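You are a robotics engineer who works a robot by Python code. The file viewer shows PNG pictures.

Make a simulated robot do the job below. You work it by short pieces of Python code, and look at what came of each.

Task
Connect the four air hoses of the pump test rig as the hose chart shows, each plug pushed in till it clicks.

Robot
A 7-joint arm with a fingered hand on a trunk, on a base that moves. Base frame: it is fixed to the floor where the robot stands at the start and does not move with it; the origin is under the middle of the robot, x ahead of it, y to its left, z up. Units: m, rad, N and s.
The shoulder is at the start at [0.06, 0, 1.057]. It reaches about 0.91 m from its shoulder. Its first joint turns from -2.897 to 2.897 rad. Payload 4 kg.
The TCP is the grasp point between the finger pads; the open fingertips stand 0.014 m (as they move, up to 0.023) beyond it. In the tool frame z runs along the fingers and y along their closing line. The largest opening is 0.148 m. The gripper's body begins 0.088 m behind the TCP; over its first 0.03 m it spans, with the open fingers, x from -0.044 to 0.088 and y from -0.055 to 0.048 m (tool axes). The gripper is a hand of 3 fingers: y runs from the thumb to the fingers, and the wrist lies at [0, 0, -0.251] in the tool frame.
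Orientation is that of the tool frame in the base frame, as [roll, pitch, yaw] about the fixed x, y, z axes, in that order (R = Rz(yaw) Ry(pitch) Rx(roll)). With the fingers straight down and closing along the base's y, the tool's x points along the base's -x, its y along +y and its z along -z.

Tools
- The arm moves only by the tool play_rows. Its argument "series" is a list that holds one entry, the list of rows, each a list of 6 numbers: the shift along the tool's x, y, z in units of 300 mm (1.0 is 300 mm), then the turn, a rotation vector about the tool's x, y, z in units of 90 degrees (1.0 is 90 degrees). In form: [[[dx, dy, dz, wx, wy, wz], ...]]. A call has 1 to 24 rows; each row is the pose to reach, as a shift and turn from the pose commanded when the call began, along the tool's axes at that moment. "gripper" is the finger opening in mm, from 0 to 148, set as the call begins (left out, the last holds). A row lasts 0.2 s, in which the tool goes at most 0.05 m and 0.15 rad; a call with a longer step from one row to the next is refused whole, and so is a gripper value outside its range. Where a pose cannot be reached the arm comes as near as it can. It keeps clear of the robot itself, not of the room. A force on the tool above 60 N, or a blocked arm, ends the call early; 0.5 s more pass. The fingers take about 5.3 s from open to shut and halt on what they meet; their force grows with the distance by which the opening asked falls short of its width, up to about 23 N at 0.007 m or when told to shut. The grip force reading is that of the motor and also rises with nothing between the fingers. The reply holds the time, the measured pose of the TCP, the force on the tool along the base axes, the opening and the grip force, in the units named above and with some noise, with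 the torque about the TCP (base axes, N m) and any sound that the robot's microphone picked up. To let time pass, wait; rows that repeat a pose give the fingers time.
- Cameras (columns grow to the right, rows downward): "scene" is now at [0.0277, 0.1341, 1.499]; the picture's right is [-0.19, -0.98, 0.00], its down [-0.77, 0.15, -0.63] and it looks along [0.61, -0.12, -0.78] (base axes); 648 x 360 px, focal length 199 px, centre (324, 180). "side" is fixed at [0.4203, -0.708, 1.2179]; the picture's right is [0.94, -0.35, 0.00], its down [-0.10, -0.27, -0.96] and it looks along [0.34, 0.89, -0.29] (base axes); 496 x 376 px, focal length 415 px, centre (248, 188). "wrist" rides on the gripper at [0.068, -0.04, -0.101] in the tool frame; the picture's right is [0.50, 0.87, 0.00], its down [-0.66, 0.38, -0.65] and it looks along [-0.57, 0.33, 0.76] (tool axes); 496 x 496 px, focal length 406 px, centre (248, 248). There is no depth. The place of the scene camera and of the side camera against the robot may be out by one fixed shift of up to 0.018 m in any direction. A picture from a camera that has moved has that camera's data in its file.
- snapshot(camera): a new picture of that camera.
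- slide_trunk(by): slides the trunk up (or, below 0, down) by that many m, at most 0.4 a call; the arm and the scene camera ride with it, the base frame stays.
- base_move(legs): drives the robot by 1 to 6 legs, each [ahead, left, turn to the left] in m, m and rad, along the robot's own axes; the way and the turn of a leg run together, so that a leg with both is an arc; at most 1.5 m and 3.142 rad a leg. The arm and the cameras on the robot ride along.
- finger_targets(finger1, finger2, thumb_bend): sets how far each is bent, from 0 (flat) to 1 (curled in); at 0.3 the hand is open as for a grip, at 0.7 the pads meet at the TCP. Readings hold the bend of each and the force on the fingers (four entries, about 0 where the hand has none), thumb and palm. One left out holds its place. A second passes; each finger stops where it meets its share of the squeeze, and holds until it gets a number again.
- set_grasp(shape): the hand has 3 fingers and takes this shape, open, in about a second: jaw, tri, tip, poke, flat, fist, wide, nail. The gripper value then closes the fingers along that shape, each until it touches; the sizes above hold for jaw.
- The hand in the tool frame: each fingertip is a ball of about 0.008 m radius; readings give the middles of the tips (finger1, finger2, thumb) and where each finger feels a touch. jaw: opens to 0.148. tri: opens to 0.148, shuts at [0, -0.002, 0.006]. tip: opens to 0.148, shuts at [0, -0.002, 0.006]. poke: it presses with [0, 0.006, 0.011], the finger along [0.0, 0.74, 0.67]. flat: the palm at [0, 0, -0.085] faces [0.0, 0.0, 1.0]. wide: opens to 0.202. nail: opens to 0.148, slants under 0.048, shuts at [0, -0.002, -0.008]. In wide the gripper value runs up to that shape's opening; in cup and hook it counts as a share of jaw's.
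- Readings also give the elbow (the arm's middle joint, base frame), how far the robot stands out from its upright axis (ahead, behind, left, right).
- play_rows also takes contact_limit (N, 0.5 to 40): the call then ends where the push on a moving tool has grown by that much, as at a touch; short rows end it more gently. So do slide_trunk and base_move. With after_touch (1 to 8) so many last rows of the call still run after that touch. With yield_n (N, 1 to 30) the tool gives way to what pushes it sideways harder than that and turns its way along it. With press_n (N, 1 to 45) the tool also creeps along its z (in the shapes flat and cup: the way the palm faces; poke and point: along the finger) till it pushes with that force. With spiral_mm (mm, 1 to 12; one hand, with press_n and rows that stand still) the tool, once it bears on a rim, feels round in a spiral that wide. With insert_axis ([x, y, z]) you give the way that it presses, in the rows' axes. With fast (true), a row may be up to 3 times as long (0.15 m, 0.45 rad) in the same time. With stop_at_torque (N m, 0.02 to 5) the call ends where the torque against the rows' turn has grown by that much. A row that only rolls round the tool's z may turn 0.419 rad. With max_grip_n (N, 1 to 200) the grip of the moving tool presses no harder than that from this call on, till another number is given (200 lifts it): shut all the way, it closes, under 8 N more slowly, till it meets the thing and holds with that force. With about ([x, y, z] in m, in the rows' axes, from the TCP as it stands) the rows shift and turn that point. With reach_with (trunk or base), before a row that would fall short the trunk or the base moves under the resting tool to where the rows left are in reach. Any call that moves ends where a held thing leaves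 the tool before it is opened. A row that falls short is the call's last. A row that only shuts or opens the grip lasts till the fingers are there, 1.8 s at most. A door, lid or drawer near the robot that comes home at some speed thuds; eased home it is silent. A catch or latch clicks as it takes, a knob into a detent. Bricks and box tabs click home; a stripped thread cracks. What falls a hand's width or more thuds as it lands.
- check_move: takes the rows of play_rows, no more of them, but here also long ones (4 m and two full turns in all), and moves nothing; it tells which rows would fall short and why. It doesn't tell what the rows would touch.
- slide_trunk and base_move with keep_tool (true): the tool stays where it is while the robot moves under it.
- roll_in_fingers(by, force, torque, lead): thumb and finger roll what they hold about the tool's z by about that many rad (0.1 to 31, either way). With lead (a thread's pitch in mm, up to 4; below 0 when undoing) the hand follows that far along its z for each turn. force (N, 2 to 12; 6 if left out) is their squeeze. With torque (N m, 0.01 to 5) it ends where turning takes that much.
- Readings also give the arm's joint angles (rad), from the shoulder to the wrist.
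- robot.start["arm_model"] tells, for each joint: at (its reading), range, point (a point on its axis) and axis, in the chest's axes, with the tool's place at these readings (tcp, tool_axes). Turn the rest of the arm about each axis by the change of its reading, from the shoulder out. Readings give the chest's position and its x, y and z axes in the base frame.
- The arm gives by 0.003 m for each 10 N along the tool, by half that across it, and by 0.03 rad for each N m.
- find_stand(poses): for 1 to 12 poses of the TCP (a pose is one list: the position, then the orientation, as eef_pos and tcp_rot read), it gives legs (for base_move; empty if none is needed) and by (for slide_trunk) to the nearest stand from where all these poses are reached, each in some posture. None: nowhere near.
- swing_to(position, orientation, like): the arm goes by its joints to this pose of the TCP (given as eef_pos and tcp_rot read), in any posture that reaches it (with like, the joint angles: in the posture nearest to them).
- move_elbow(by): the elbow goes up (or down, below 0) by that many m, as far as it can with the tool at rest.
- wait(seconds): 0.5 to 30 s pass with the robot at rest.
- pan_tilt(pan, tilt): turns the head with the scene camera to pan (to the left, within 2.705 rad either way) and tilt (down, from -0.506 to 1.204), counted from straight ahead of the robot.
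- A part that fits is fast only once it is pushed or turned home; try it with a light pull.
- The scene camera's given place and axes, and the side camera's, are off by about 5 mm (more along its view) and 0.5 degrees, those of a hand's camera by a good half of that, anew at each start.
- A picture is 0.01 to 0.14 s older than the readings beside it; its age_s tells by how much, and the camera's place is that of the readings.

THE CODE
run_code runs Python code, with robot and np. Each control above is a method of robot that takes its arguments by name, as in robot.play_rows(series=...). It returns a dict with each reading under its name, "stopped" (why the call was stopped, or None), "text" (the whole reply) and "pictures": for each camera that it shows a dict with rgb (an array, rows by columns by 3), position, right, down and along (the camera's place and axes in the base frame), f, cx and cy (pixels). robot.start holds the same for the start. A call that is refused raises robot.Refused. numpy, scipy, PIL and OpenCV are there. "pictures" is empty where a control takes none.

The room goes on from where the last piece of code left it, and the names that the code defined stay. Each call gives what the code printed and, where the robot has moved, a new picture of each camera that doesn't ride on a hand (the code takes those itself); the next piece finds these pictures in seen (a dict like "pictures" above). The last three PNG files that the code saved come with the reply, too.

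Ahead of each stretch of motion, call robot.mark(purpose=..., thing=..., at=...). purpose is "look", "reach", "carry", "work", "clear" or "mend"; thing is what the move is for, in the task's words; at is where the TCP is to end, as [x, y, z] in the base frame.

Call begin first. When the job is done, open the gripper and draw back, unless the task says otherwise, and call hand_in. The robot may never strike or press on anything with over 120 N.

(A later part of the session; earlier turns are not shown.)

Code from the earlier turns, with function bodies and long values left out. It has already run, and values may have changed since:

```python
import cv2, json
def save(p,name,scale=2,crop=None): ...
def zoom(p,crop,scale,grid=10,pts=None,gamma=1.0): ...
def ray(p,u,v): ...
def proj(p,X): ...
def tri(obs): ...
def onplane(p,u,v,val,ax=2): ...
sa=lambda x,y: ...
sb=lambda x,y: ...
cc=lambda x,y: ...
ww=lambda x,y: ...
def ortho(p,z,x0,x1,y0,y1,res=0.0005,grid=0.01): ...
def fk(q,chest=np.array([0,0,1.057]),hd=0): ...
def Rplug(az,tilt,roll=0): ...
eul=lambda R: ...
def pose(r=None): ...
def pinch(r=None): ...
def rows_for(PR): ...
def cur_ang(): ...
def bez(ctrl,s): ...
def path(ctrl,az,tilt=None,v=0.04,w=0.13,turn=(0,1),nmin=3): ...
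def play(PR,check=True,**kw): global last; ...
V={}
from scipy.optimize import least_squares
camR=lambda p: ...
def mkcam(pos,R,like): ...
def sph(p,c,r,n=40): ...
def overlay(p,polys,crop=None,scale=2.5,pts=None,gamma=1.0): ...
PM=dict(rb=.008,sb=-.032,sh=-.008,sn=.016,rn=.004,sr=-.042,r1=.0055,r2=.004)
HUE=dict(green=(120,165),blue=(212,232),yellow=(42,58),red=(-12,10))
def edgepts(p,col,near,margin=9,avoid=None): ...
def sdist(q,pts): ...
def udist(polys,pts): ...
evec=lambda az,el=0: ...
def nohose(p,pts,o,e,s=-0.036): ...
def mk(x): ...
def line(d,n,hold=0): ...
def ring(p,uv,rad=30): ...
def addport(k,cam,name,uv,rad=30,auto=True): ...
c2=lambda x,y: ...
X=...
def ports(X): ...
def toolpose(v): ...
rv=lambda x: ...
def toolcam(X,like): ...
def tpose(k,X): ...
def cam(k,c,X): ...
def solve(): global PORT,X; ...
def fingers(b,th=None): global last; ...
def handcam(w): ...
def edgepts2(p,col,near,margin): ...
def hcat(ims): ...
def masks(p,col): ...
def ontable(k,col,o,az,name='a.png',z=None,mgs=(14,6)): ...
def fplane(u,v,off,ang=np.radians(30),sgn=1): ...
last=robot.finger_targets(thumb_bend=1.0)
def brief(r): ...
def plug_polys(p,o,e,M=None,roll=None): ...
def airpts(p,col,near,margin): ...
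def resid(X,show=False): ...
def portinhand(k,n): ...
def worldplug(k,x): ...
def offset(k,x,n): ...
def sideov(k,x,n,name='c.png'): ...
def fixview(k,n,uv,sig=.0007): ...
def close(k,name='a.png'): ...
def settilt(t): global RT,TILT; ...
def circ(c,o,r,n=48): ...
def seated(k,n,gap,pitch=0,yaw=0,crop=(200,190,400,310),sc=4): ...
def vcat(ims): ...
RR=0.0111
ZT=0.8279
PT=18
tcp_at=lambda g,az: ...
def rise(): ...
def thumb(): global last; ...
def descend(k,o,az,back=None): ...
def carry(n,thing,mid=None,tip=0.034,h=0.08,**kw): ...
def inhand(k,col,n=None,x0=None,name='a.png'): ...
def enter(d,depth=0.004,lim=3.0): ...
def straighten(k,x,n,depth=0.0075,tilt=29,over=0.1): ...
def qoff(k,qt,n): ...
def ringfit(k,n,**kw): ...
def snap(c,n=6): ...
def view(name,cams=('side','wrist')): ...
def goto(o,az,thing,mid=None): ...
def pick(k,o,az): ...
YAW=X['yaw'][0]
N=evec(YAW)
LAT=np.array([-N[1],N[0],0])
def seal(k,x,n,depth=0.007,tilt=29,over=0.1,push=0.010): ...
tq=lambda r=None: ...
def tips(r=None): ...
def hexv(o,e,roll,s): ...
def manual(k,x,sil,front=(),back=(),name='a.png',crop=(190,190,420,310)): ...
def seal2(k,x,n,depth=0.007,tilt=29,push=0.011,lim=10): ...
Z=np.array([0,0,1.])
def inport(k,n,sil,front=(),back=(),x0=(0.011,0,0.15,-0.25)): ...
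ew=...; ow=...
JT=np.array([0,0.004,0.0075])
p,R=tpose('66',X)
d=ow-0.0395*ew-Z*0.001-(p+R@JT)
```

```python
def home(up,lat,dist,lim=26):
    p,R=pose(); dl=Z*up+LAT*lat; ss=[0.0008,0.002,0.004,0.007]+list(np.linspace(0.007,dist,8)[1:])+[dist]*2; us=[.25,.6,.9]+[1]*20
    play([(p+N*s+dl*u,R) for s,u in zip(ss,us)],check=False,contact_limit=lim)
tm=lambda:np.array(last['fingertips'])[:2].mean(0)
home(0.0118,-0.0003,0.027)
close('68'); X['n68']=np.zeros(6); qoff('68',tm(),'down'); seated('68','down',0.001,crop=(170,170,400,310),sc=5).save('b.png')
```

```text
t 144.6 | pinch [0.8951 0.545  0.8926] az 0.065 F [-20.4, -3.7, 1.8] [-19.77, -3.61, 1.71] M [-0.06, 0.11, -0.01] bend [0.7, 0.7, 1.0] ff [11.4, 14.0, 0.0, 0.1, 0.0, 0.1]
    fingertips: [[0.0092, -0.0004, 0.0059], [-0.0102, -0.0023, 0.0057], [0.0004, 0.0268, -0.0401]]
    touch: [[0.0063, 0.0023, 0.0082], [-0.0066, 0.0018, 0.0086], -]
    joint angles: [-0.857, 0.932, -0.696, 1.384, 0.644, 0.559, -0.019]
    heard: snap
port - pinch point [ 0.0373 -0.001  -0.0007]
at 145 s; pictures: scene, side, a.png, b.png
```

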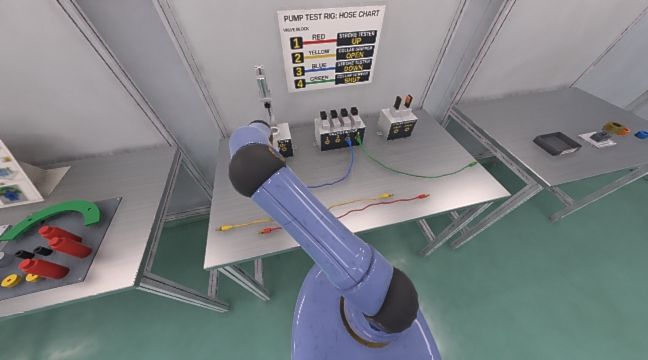

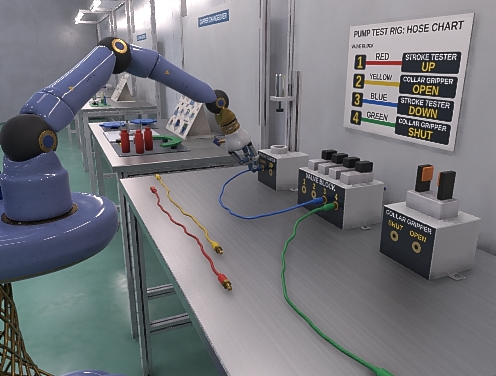

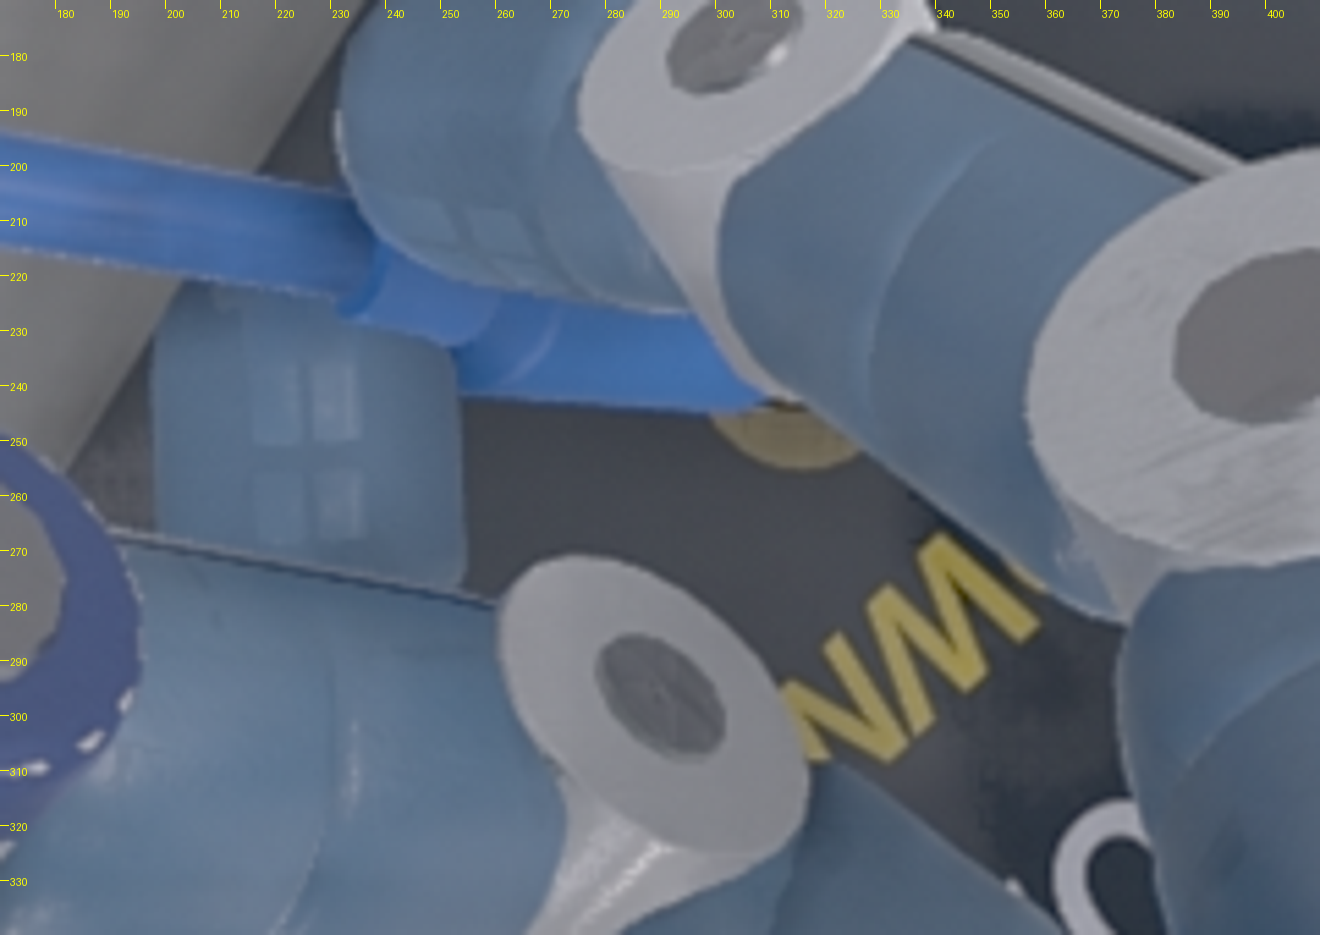

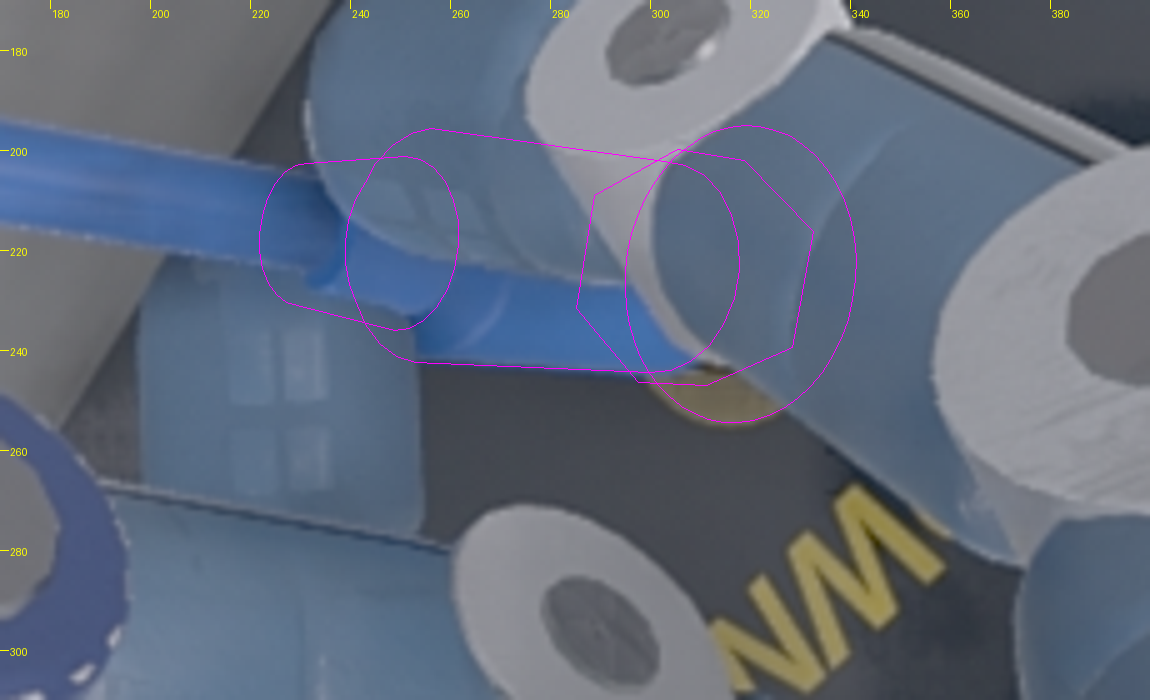

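```python
play(line(-N*0.023,4,2),check=False)
view('69'); qoff('69',tm(),'down')
robot.mark(purpose='clear',thing='blue hose plug',at=[float(a) for a in pose()[0]+Z*0.048-N*0.016])
fingers(0.63)
close('70'); ringfit('70','down'); seated('70','down',0.001,crop=(170,170,400,310),sc=5).save('b.png')
view('70',('side','scene','wrist')); ortho(cam('70','scene',X),ZT,0.45,1.05,-0.5,0.85,0.0012,0.05).save('c.png')
```

```text
t 146.7 | pinch [0.883  0.5422 0.8902] az 0.066 F [1.7, 0.7, 0.0] [5.65, 0.16, -0.15] M [-0.03, 0.03, 0.04] bend [0.68, 0.69, 1.0] ff [0.9, 0.7, 0.0, 0.0, 0.0, 0.0]
    fingertips: [[0.0095, 0.004, 0.0073], [-0.0088, 0.0038, 0.0073], [0.0002, 0.0278, -0.0393]]
    touch: [[0.0041, 0.0081, 0.0103], [-0.004, 0.0083, 0.0093], -]
    joint angles: [-0.888, 0.885, -0.689, 1.48, 0.642, 0.492, -0.033]
    stopped in row 6: the held thing left the tool; the commanded pose is now the measured one
port - pinch point [ 0.0448  0.0003 -0.0002]
t 147.6 | pinch [0.8812 0.543  0.89  ] az 0.066 F [-0.1, -0.1, -0.4] [0.7, -0.12, 0.12] M [-0.03, -0.04, 0.03] bend [0.63, 0.63, 1.0] ff [0.1, 0.0, 0.0, 0.0, 0.1, 0.0]
    fingertips: [[0.0191, 0.0111, 0.006], [-0.0187, 0.0104, 0.0056], [0.0002, 0.0278, -0.0393]]
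    joint angles: [-0.89, 0.883, -0.689, 1.482, 0.641, 0.494, -0.033]
grip 0.0 0.0365
ring 70 [342.9914 226.1903] shift [0.0004 0.0003 0.0003] R 0.01110 n 22 cost 3.4
at 148 s; pictures: scene, side, a.png, b.png, c.png
```

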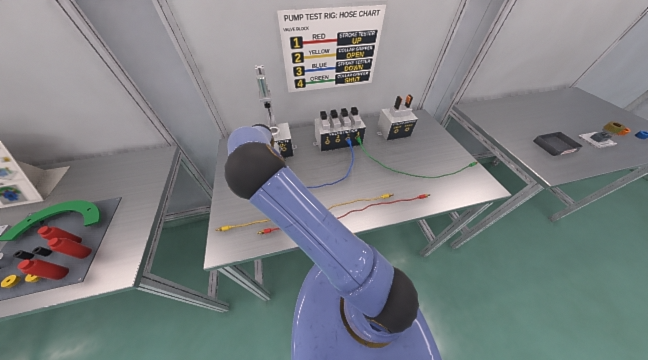

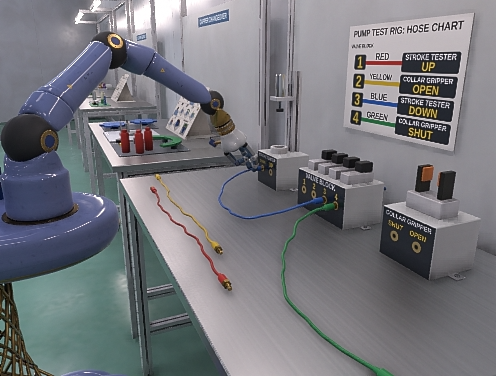

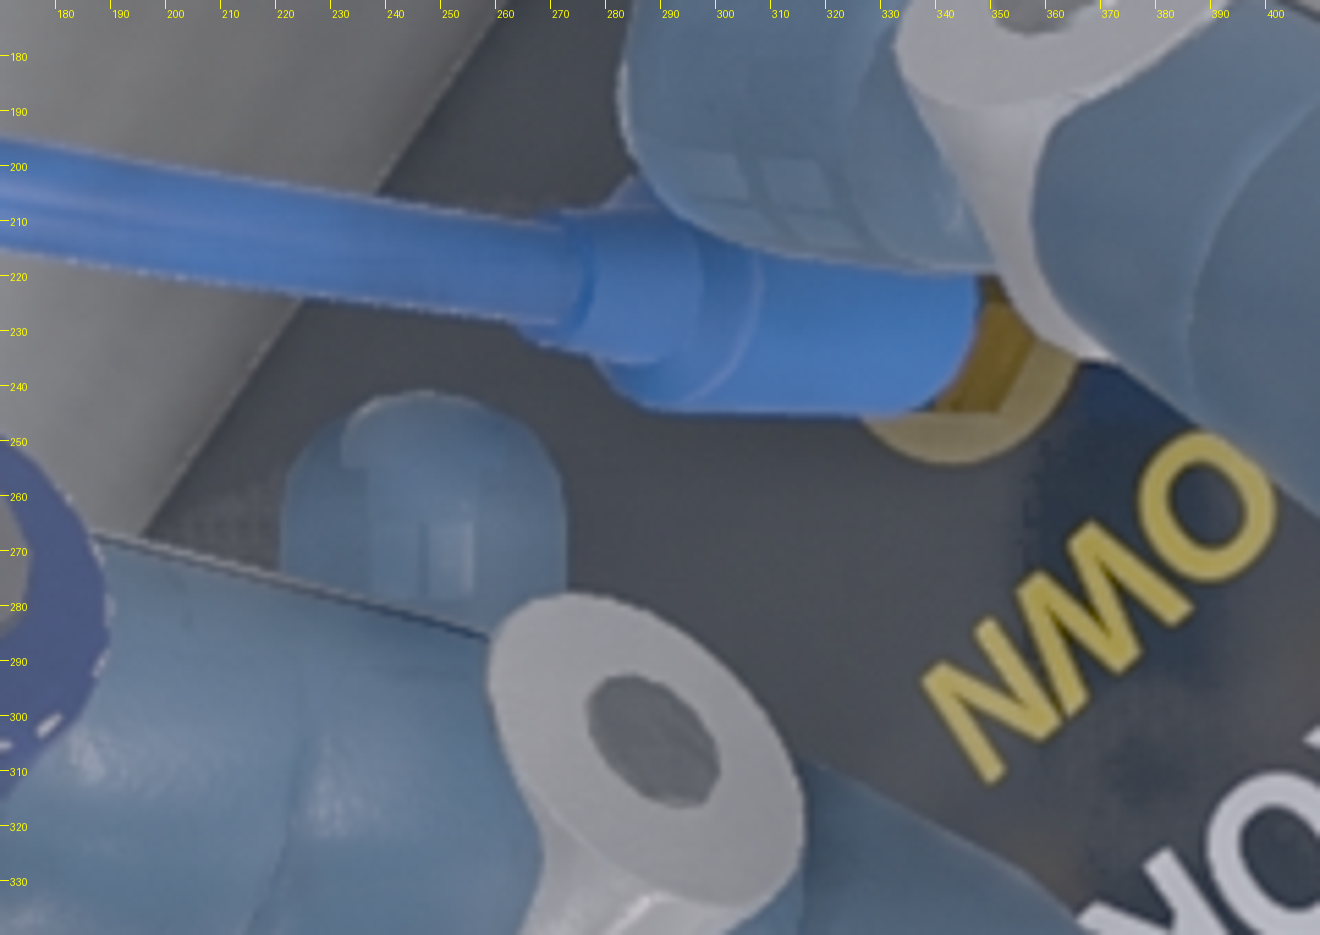

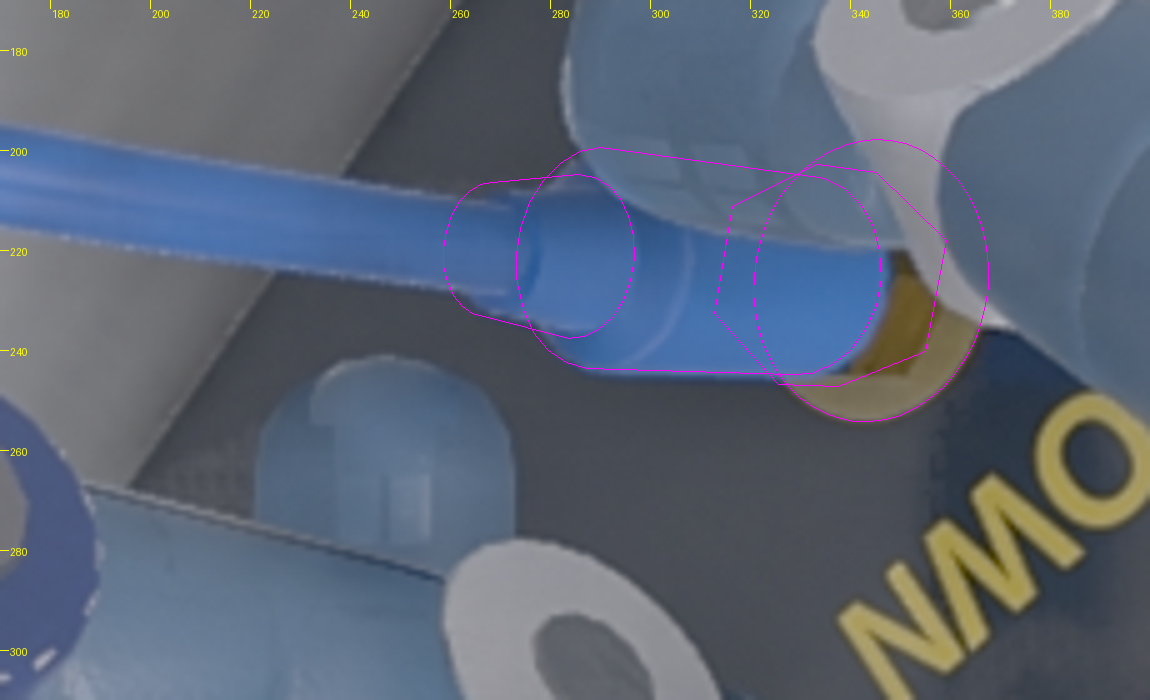

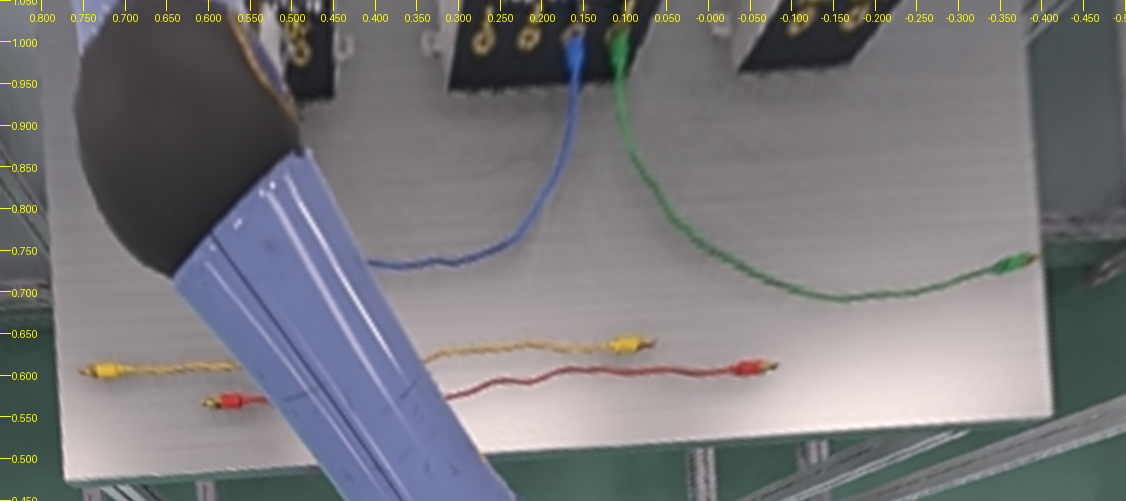

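```python
BACK=0.027
def goto2(o,az,thing,h=0.07,mid=None):
    settilt(PT); g=np.array(o)-BACK*evec(az); c=pinch()
    PR=path([c+Z*h-N*0.01,c+Z*2*h-N*0.03]+(mid or [])+[g+Z*0.12,g+Z*0.034],az,v=0.046,w=0.14,turn=(0.05,0.97))
    t=robot.check_move(series=[rows_for(PR)])['text']; print(len(PR),t); assert t.startswith('every row is in reach')
    robot.mark(purpose='reach',thing=thing,at=tcp_at(g,az)); play(PR,check=False,gripper=40)
o,az=np.array([0.611,-0.064,ZT]),-1.50
goto2(o,az,'red hose plug')
view('71'); save(V['71']['wrist'],'a.png',2)
o,az=ontable('71','red',o,az,'b.png',z=ZT,mgs=(20,10,6))
```

```text
20 every row is in reach
fingertips at the last pose, as now bent (base frame): [[0.629, -0.044, 0.85], [0.592, -0.046, 0.849], [0.61, -0.048, 0.898]]
t 152.1 | pinch [ 0.6094 -0.0386  0.8639] az -1.502 F [-0.2, 0.6, 0.0]  M [-0.02, 0.01, 0.01] bend [0.64, 0.64, 0.52] ff [0.1, 0.0, 0.0, 0.0, 0.0, 0.1]
    fingertips: [[0.0234, 0.0139, -0.0078], [-0.024, 0.0144, -0.0085], [-0.0001, -0.0285, -0.0082]]
    joint angles: [-0.096, 0.757, -0.981, 2.012, 0.78, 0.552, 0.19]
on table [ 0.6108 -0.0675  0.8279] az -1.444 roll -1.06 cost 65.3 n 181
at 152 s; pictures: scene, side, a.png, b.png
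```

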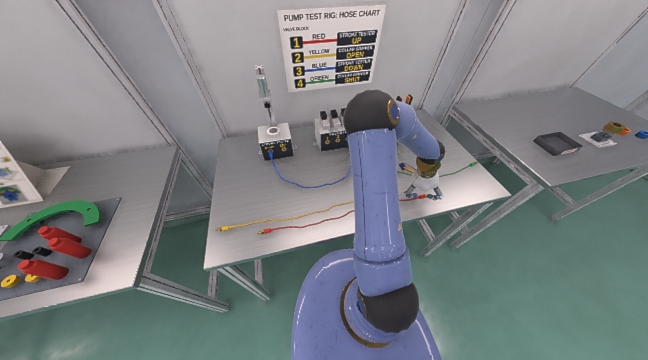

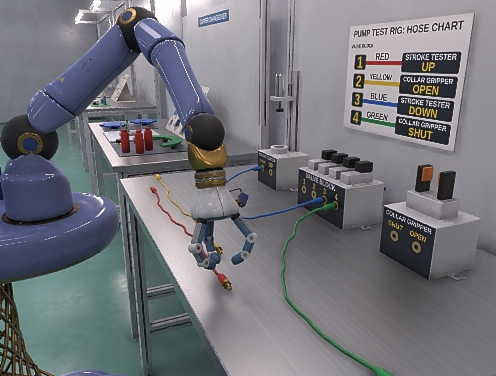

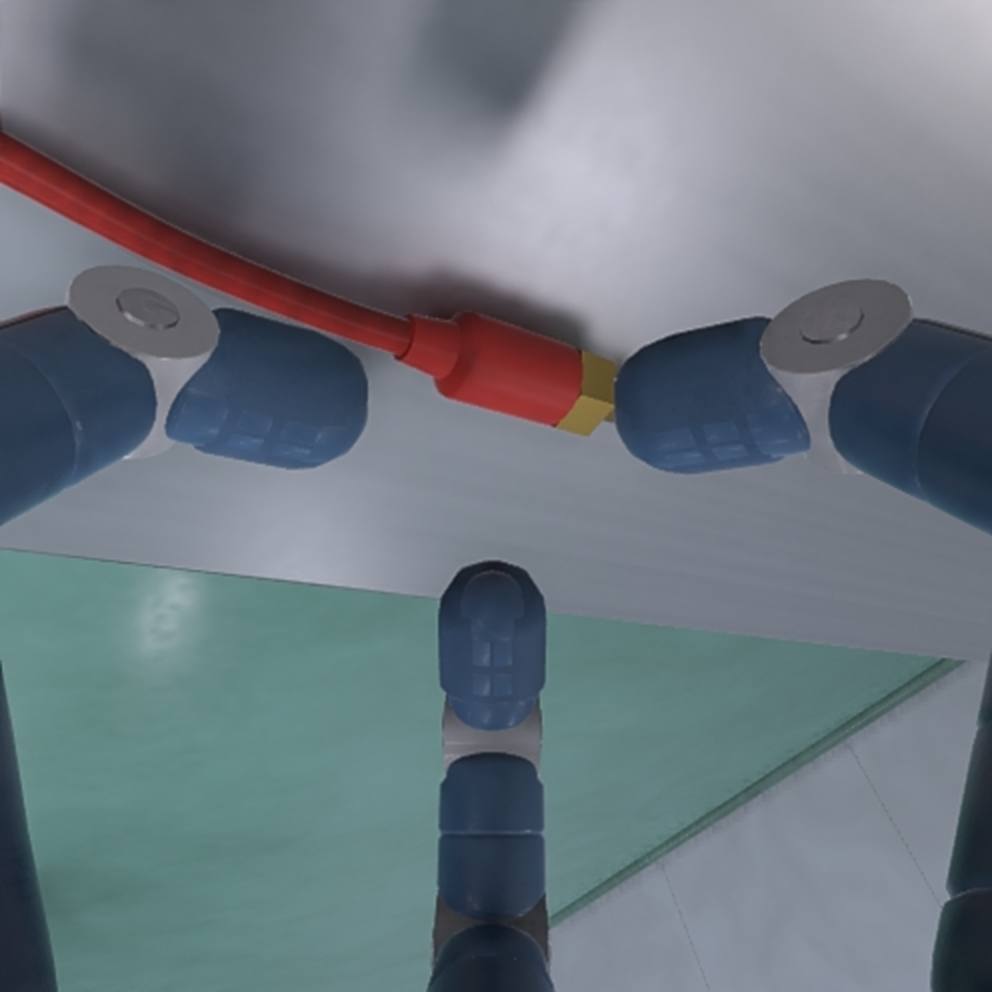

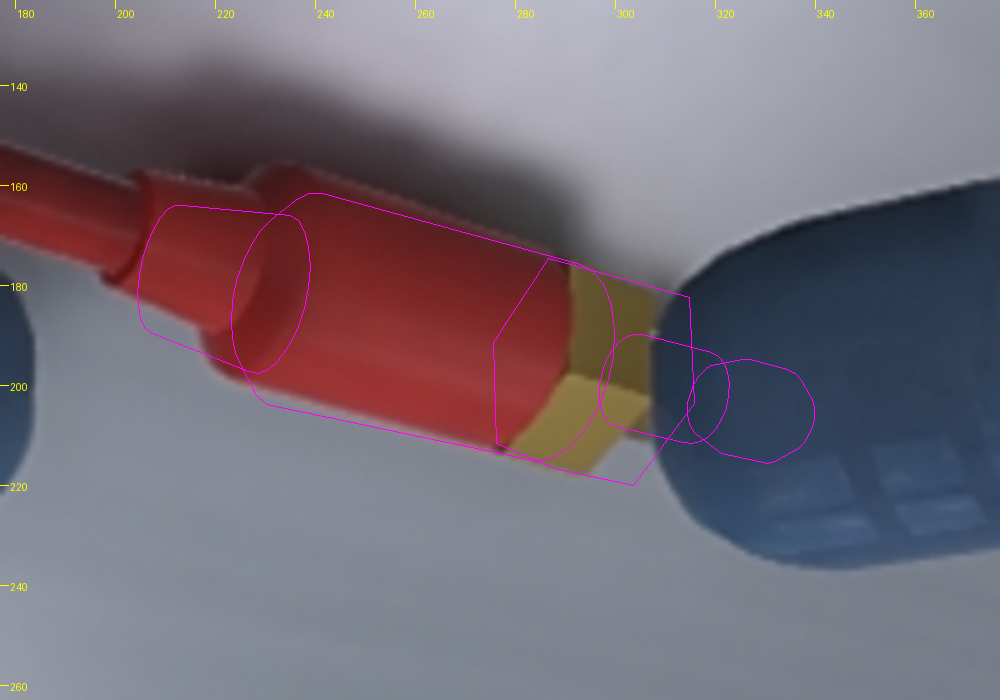

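```python
print(HUE)
c=cam('71','wrist',X); a=np.asarray(c['rgb'],np.float32)/255; hsv=cv2.cvtColor(a,cv2.COLOR_RGB2HSV)
for u,v in ((260,190),(260,170),(260,202),(298,188),(292,208),(260,155),(215,175)): print(u,v,hsv[v,u])
m,br,fg=masks(c,'red'); from PIL import Image
Image.fromarray((np.dstack([m,br,fg])*255).astype(np.uint8)[120:270,160:380]).resize((880,600),0).save('a.png')
```

```text
{'green': (120, 165), 'blue': (212, 232), 'yellow': (42, 58), 'red': (-12, 10)}
260 190 [0.1348 0.6321 0.5522]
260 170 [0.1893 0.666  0.3733]
260 202 [0.     0.6688 0.6133]
298 188 [42.093   0.5375  0.3765]
292 208 [43.5568  0.5104  0.5271]
260 155 [322.5001   0.1159   0.2706]
215 175 [0.4167 0.6496 0.5216]
at 152 s; pictures: a.png
```

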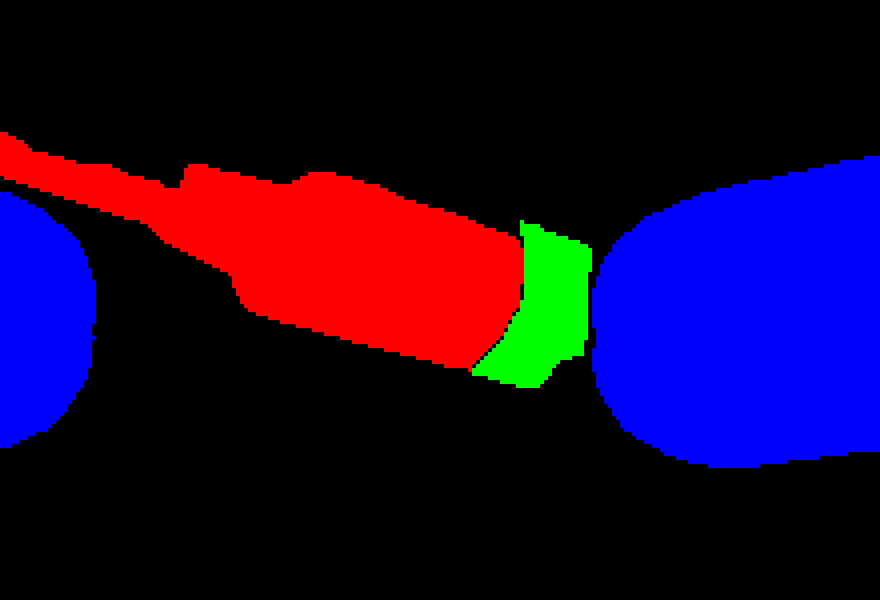

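```python
def masks(p,col):
    a=np.asarray(p['rgb'],np.float32)/255; h,s,v=cv2.split(cv2.cvtColor(a,cv2.COLOR_RGB2HSV))
    h=np.where(h>300,h-360,h); ch=s*v*255
    c=(h>HUE[col][0])&(h<HUE[col][1])&(s>(0.56 if col=='blue' else 0.40))&(ch>dict(green=26,blue=60,yellow=45,red=30)[col])
    br=(h>10)&(h<62)&(s>0.30)&(ch>24)
    fing=(h>195)&(h<250)&(s>0.25)&~c
    return c,br,fing
def ontable(k,col,o,az,name='b.png',z=None,mgs=(20,10,6)):
    c=cam(k,'wrist',X); z=z or ZT; x=np.r_[o[:2],az,0.03]
    for mg in mgs:
        o,e=np.r_[x[:2],z],evec(x[2]); pts=nohose(c,edgepts(c,col,plug_polys(c,o,e),mg),o,e,-0.036 if mg>15 else -0.040)
        f=lambda x:udist(plug_polys(c,np.r_[x[:2],z],evec(x[2]),PM,x[3]),pts)+.4
        s=min([least_squares(f,np.r_[x[:2]+sh*e[:2],x[2],ph],loss='soft_l1',f_scale=1.5,x_scale=[.001,.001,.02,.2],max_nfev=25) for ph,sh in ((0,0),(.35,-.002),(.7,.002),(0,-.004))],key=lambda s:s.cost); x=s.x
    o,e=np.r_[x[:2],z],evec(x[2]); uv=proj(c,o-0.012*e).astype(int)
    overlay(c,plug_polys(c,o,e,PM,x[3]),(uv[0]-100,uv[1]-70,uv[0]+100,uv[1]+70),5).save(name)
    print('on table',o,'az %.3f roll %.2f rms %.2f n %d'%(x[2],x[3],np.sqrt((s.fun**2).mean()),len(pts))); return o,x[2]
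o,az=ontable('71','red',o,az)
```

```text
on table [ 0.6102 -0.064   0.8279] az -1.503 roll -0.02 rms 0.73 n 211
at 152 s; pictures: b.png
```

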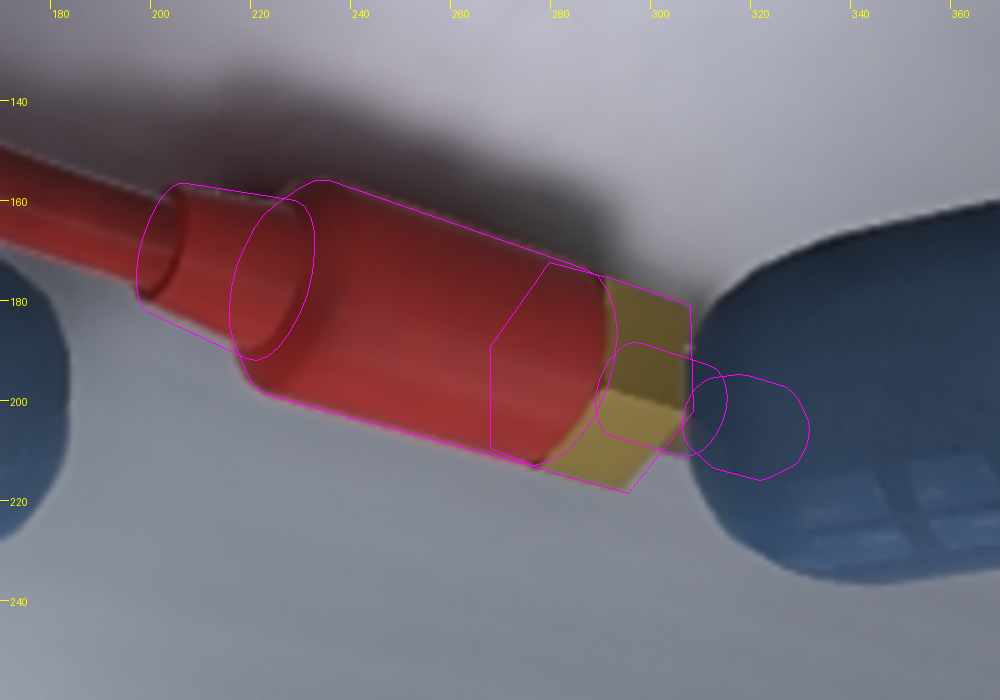

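```python
ok=pick('71',o,az); print(ok,tips())
view('72'); x=inhand('72','red',None,x0=[0.023,0,-0.001,0,0.0,0.03])
```

```text
t 156.2 | pinch [ 0.6095 -0.037   0.8288] az -1.500 F [-0.2, -0.5, -0.1]  M [-0.03, -0.02, 0.03] bend [0.64, 0.64, 1.0] ff [0.0, 0.0, 0.0, 0.0, 0.1, 0.0]
    fingertips: [[0.0234, 0.0139, -0.0078], [-0.024, 0.0144, -0.0085], [-0.0004, 0.0271, -0.0376]]
    joint angles: [-0.03, 0.794, -0.871, 2.033, 0.853, 0.445, 0.141]
    a touch in row 10; it went on from row 14
t 157.5 | pinch [ 0.6096 -0.0371  0.8289] az -1.500 F [0.3, -0.4, 0.1] [-0.08, -0.34, 1.6] M [0.04, 0.01, 0.04] bend [0.72, 0.73, 1.0] ff [6.9, 6.4, 0.1, 0.1, 0.0, 0.0]
    fingertips: [[0.0146, 0.0057, -0.0108], [-0.0132, 0.0052, -0.0098], [0.0001, 0.0275, -0.041]]
    touch: [[0.008, 0.0049, -0.0066], [-0.0056, 0.0052, -0.0066], -]
    joint angles: [-0.03, 0.794, -0.871, 2.032, 0.855, 0.445, 0.141]
grip 6.6 0.025
True [ 0.6101 -0.0339  0.8303]
in hand: shoulder [ 0.0232 -0.0034 -0.0015] yaw,pitch,roll [-0.1545 -0.0046 -0.0055] tips mid [-0.0031  0.0007  0.0014] tip [ 0.04   -0.006  -0.0016] cost 14.7 n 121
at 157 s; pictures: scene, side, a.png
```

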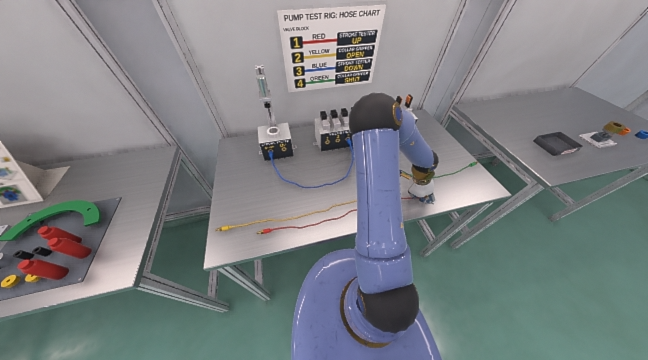

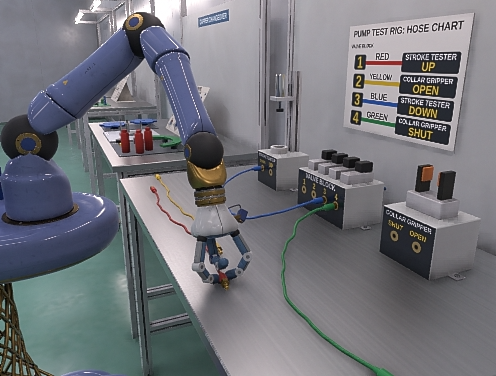

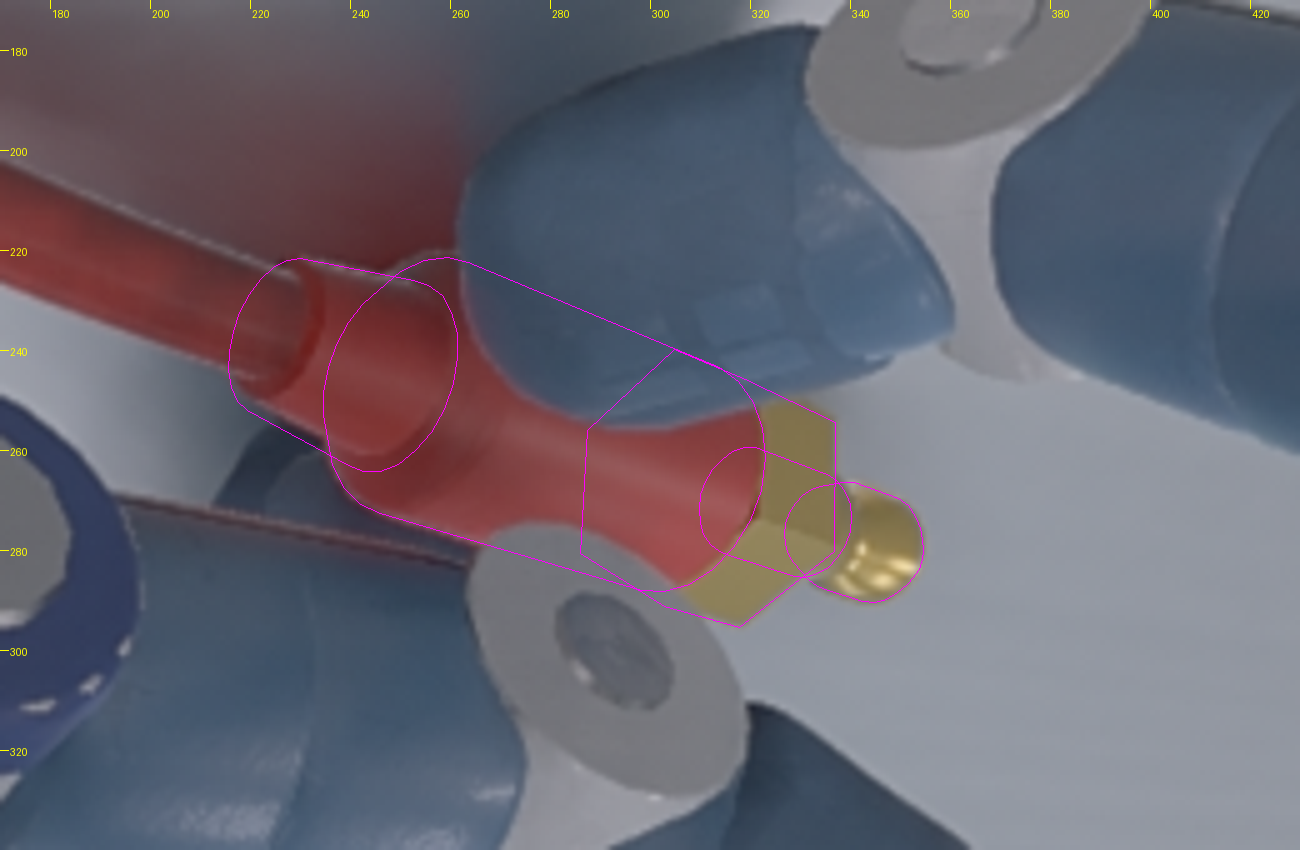

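```python
carry('p1','red hose plug to valve block port 1',mid=[np.array([0.71,0.12,1.04])],tip=0.040,h=0.17)
view('73'); x=inhand('73','red','p1',x0=None); d=offset('73',x,'p1'); sideov('73',x,'p1')
```

```text
check: every row is in reach
fingertips at the last pose, as now bent (base frame): [[0.888, 0.291, 0.877], [0.89, 0.263, 0.876], [0.901, 0.277, 0.913]]
t 161.7 | pinch [0.8913 0.2757 0.8737] az 0.063 F [0.2, -0.7, -0.1]  M [0.0, -0.02, 0.03] bend [0.72, 0.73, 1.0] ff [6.3, 6.0, 0.0, 0.0, 0.0, 0.1]
    fingertips: [[0.0146, 0.0057, -0.0108], [-0.0118, 0.0029, -0.0097], [0.0005, 0.0271, -0.0413]]
    touch: [[0.0075, 0.005, -0.0069], [-0.007, 0.0034, -0.0069], -]
    joint angles: [-0.276, 0.817, -0.51, 1.489, 0.644, 0.679, -0.55]
ring 73 [398.3895 278.8188] shift [ 0.     -0.0008  0.0005] R 0.01110 n 62 cost 7.6
in hand: shoulder [ 0.0213 -0.0039  0.0018] yaw,pitch,roll [-0.2057  0.1137 -0.072 ] tips mid [-0.0042  0.0014  0.001 ] tip [ 0.0379 -0.0074  0.0038] cost 22.3 n 162
port - tip (ahead,left,up) [ 0.0198  0.0093 -0.0029] plug yaw,pitch [-0.206  0.109]
at 162 s; pictures: scene, side, a.png, c.png
```

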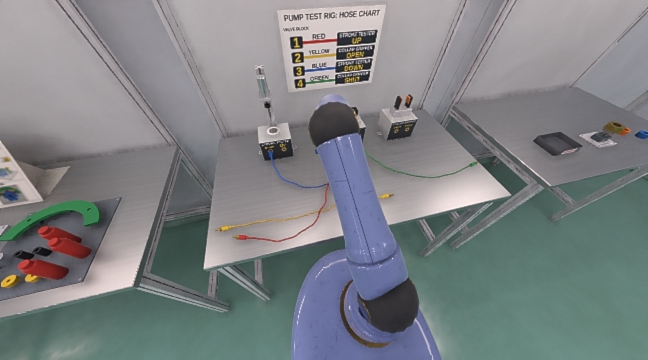

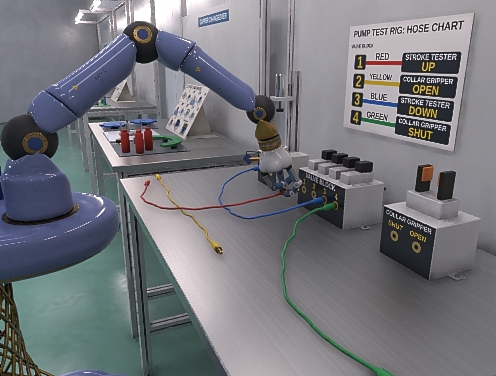

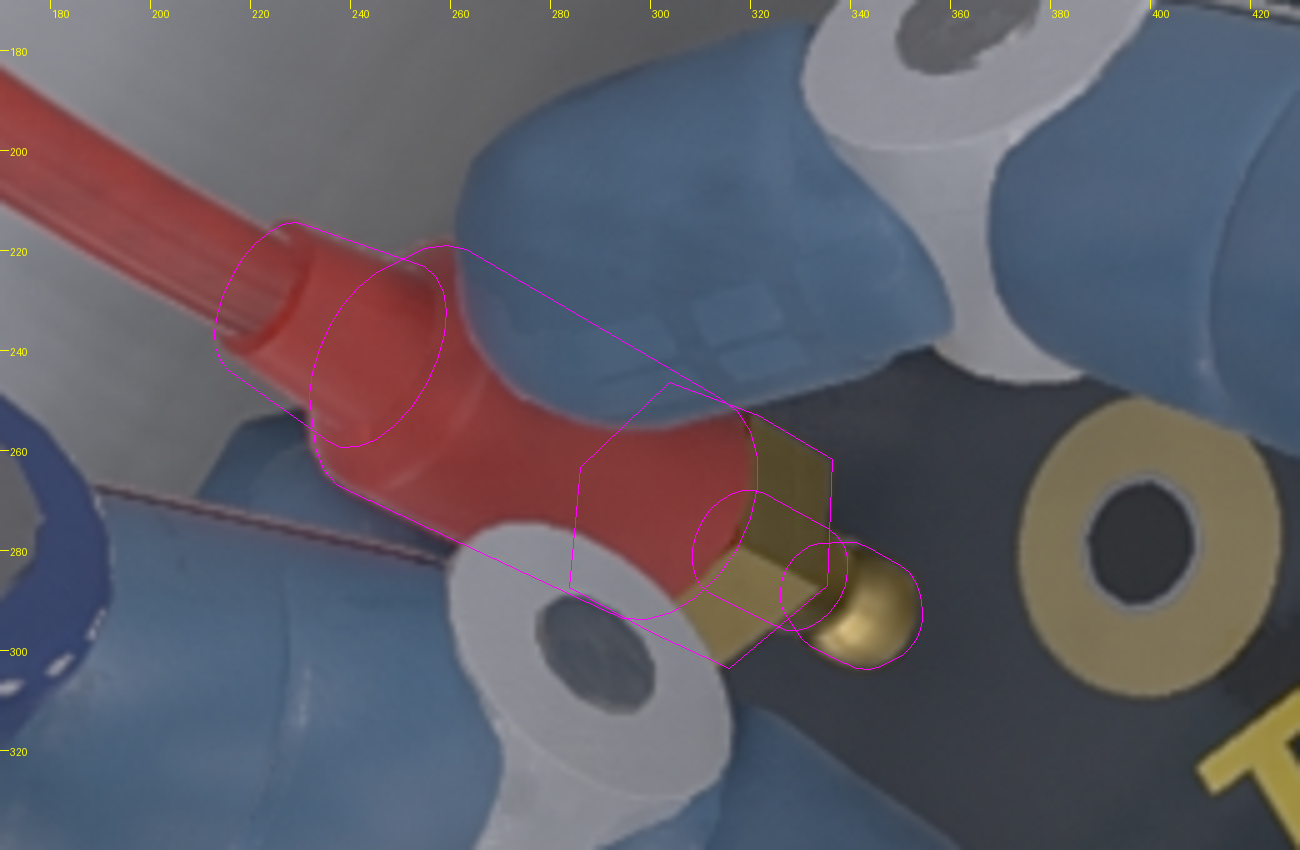

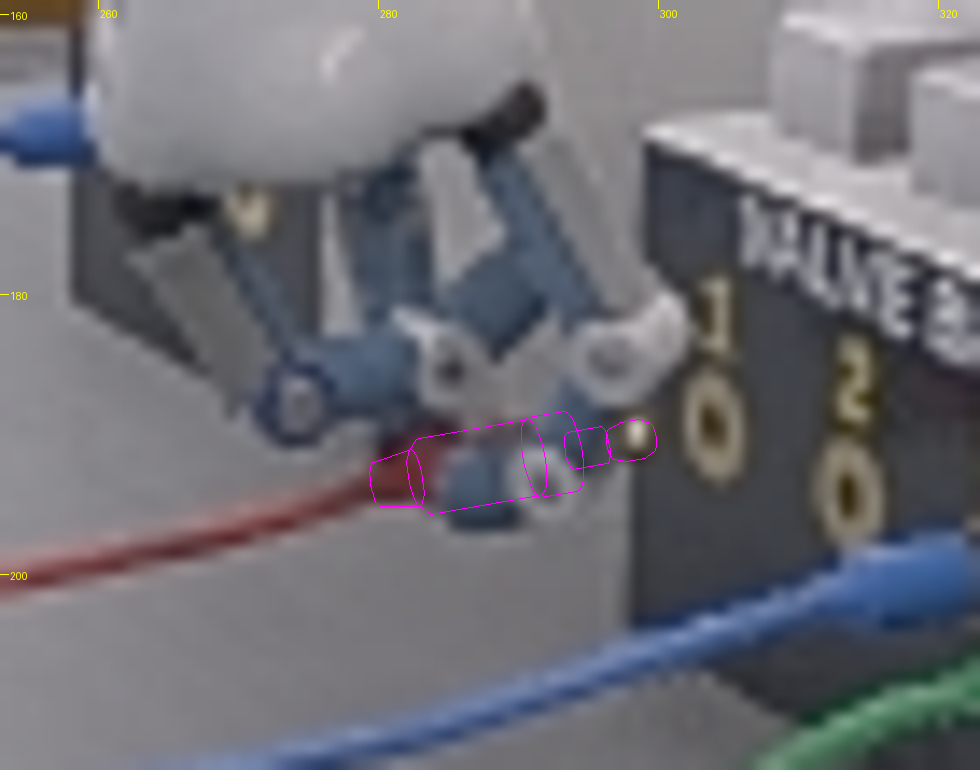

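```python
robot.mark(purpose='work',thing='red hose plug into valve block port 1',at=tcp_at(PORT['p1']-N*0.028,YAW))
def aim(k,x,n):
    o,e=worldplug(k,x); d=PORT[n]-(o+PM['sn']*e); return d+0.002*(e-N*(e@N))
def check_entry(k,x,n):
    close(k); ringfit(k,n); offset(k,x,n); c=cam(k,'wrist',X)
    overlay(c,plug_polys(c,*worldplug(k,x),PM,x[5])+[circ(c,PORT[n],RR),circ(c,PORT[n],0.0044)],(210,200,430,330),6,gamma=.6).save('b.png')
enter(aim('73',x,'p1'),0.005); check_entry('74',x,'p1')
```

```text
t 164.1 | pinch [0.9166 0.2863 0.8734] az 0.061 F [-1.2, -0.6, -0.5]  M [0.01, 0.02, 0.0] bend [0.72, 0.74, 1.0] ff [6.3, 6.6, 0.1, 0.0, 0.0, 0.1]
    fingertips: [[0.0151, 0.005, -0.0119], [-0.0118, 0.0013, -0.011], [0.0005, 0.0271, -0.0413]]
    touch: [[0.0086, 0.0041, -0.0072], [-0.0057, 0.0032, -0.0069], -]
    joint angles: [-0.276, 0.887, -0.513, 1.36, 0.632, 0.733, -0.487]
    stopped in row 9: the force on the tool changed by as much as was asked; the commanded pose now lies on the row's line, as far along as the tool got
ring 74 [333.7944 288.6506] shift [-0.0001 -0.0003 -0.0003] R 0.01110 n 36 cost 2.3
port - tip (ahead,left,up) [-0.0059 -0.     -0.0019] plug yaw,pitch [-0.208  0.111]
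at 164 s; pictures: scene, side, a.png, b.png
```

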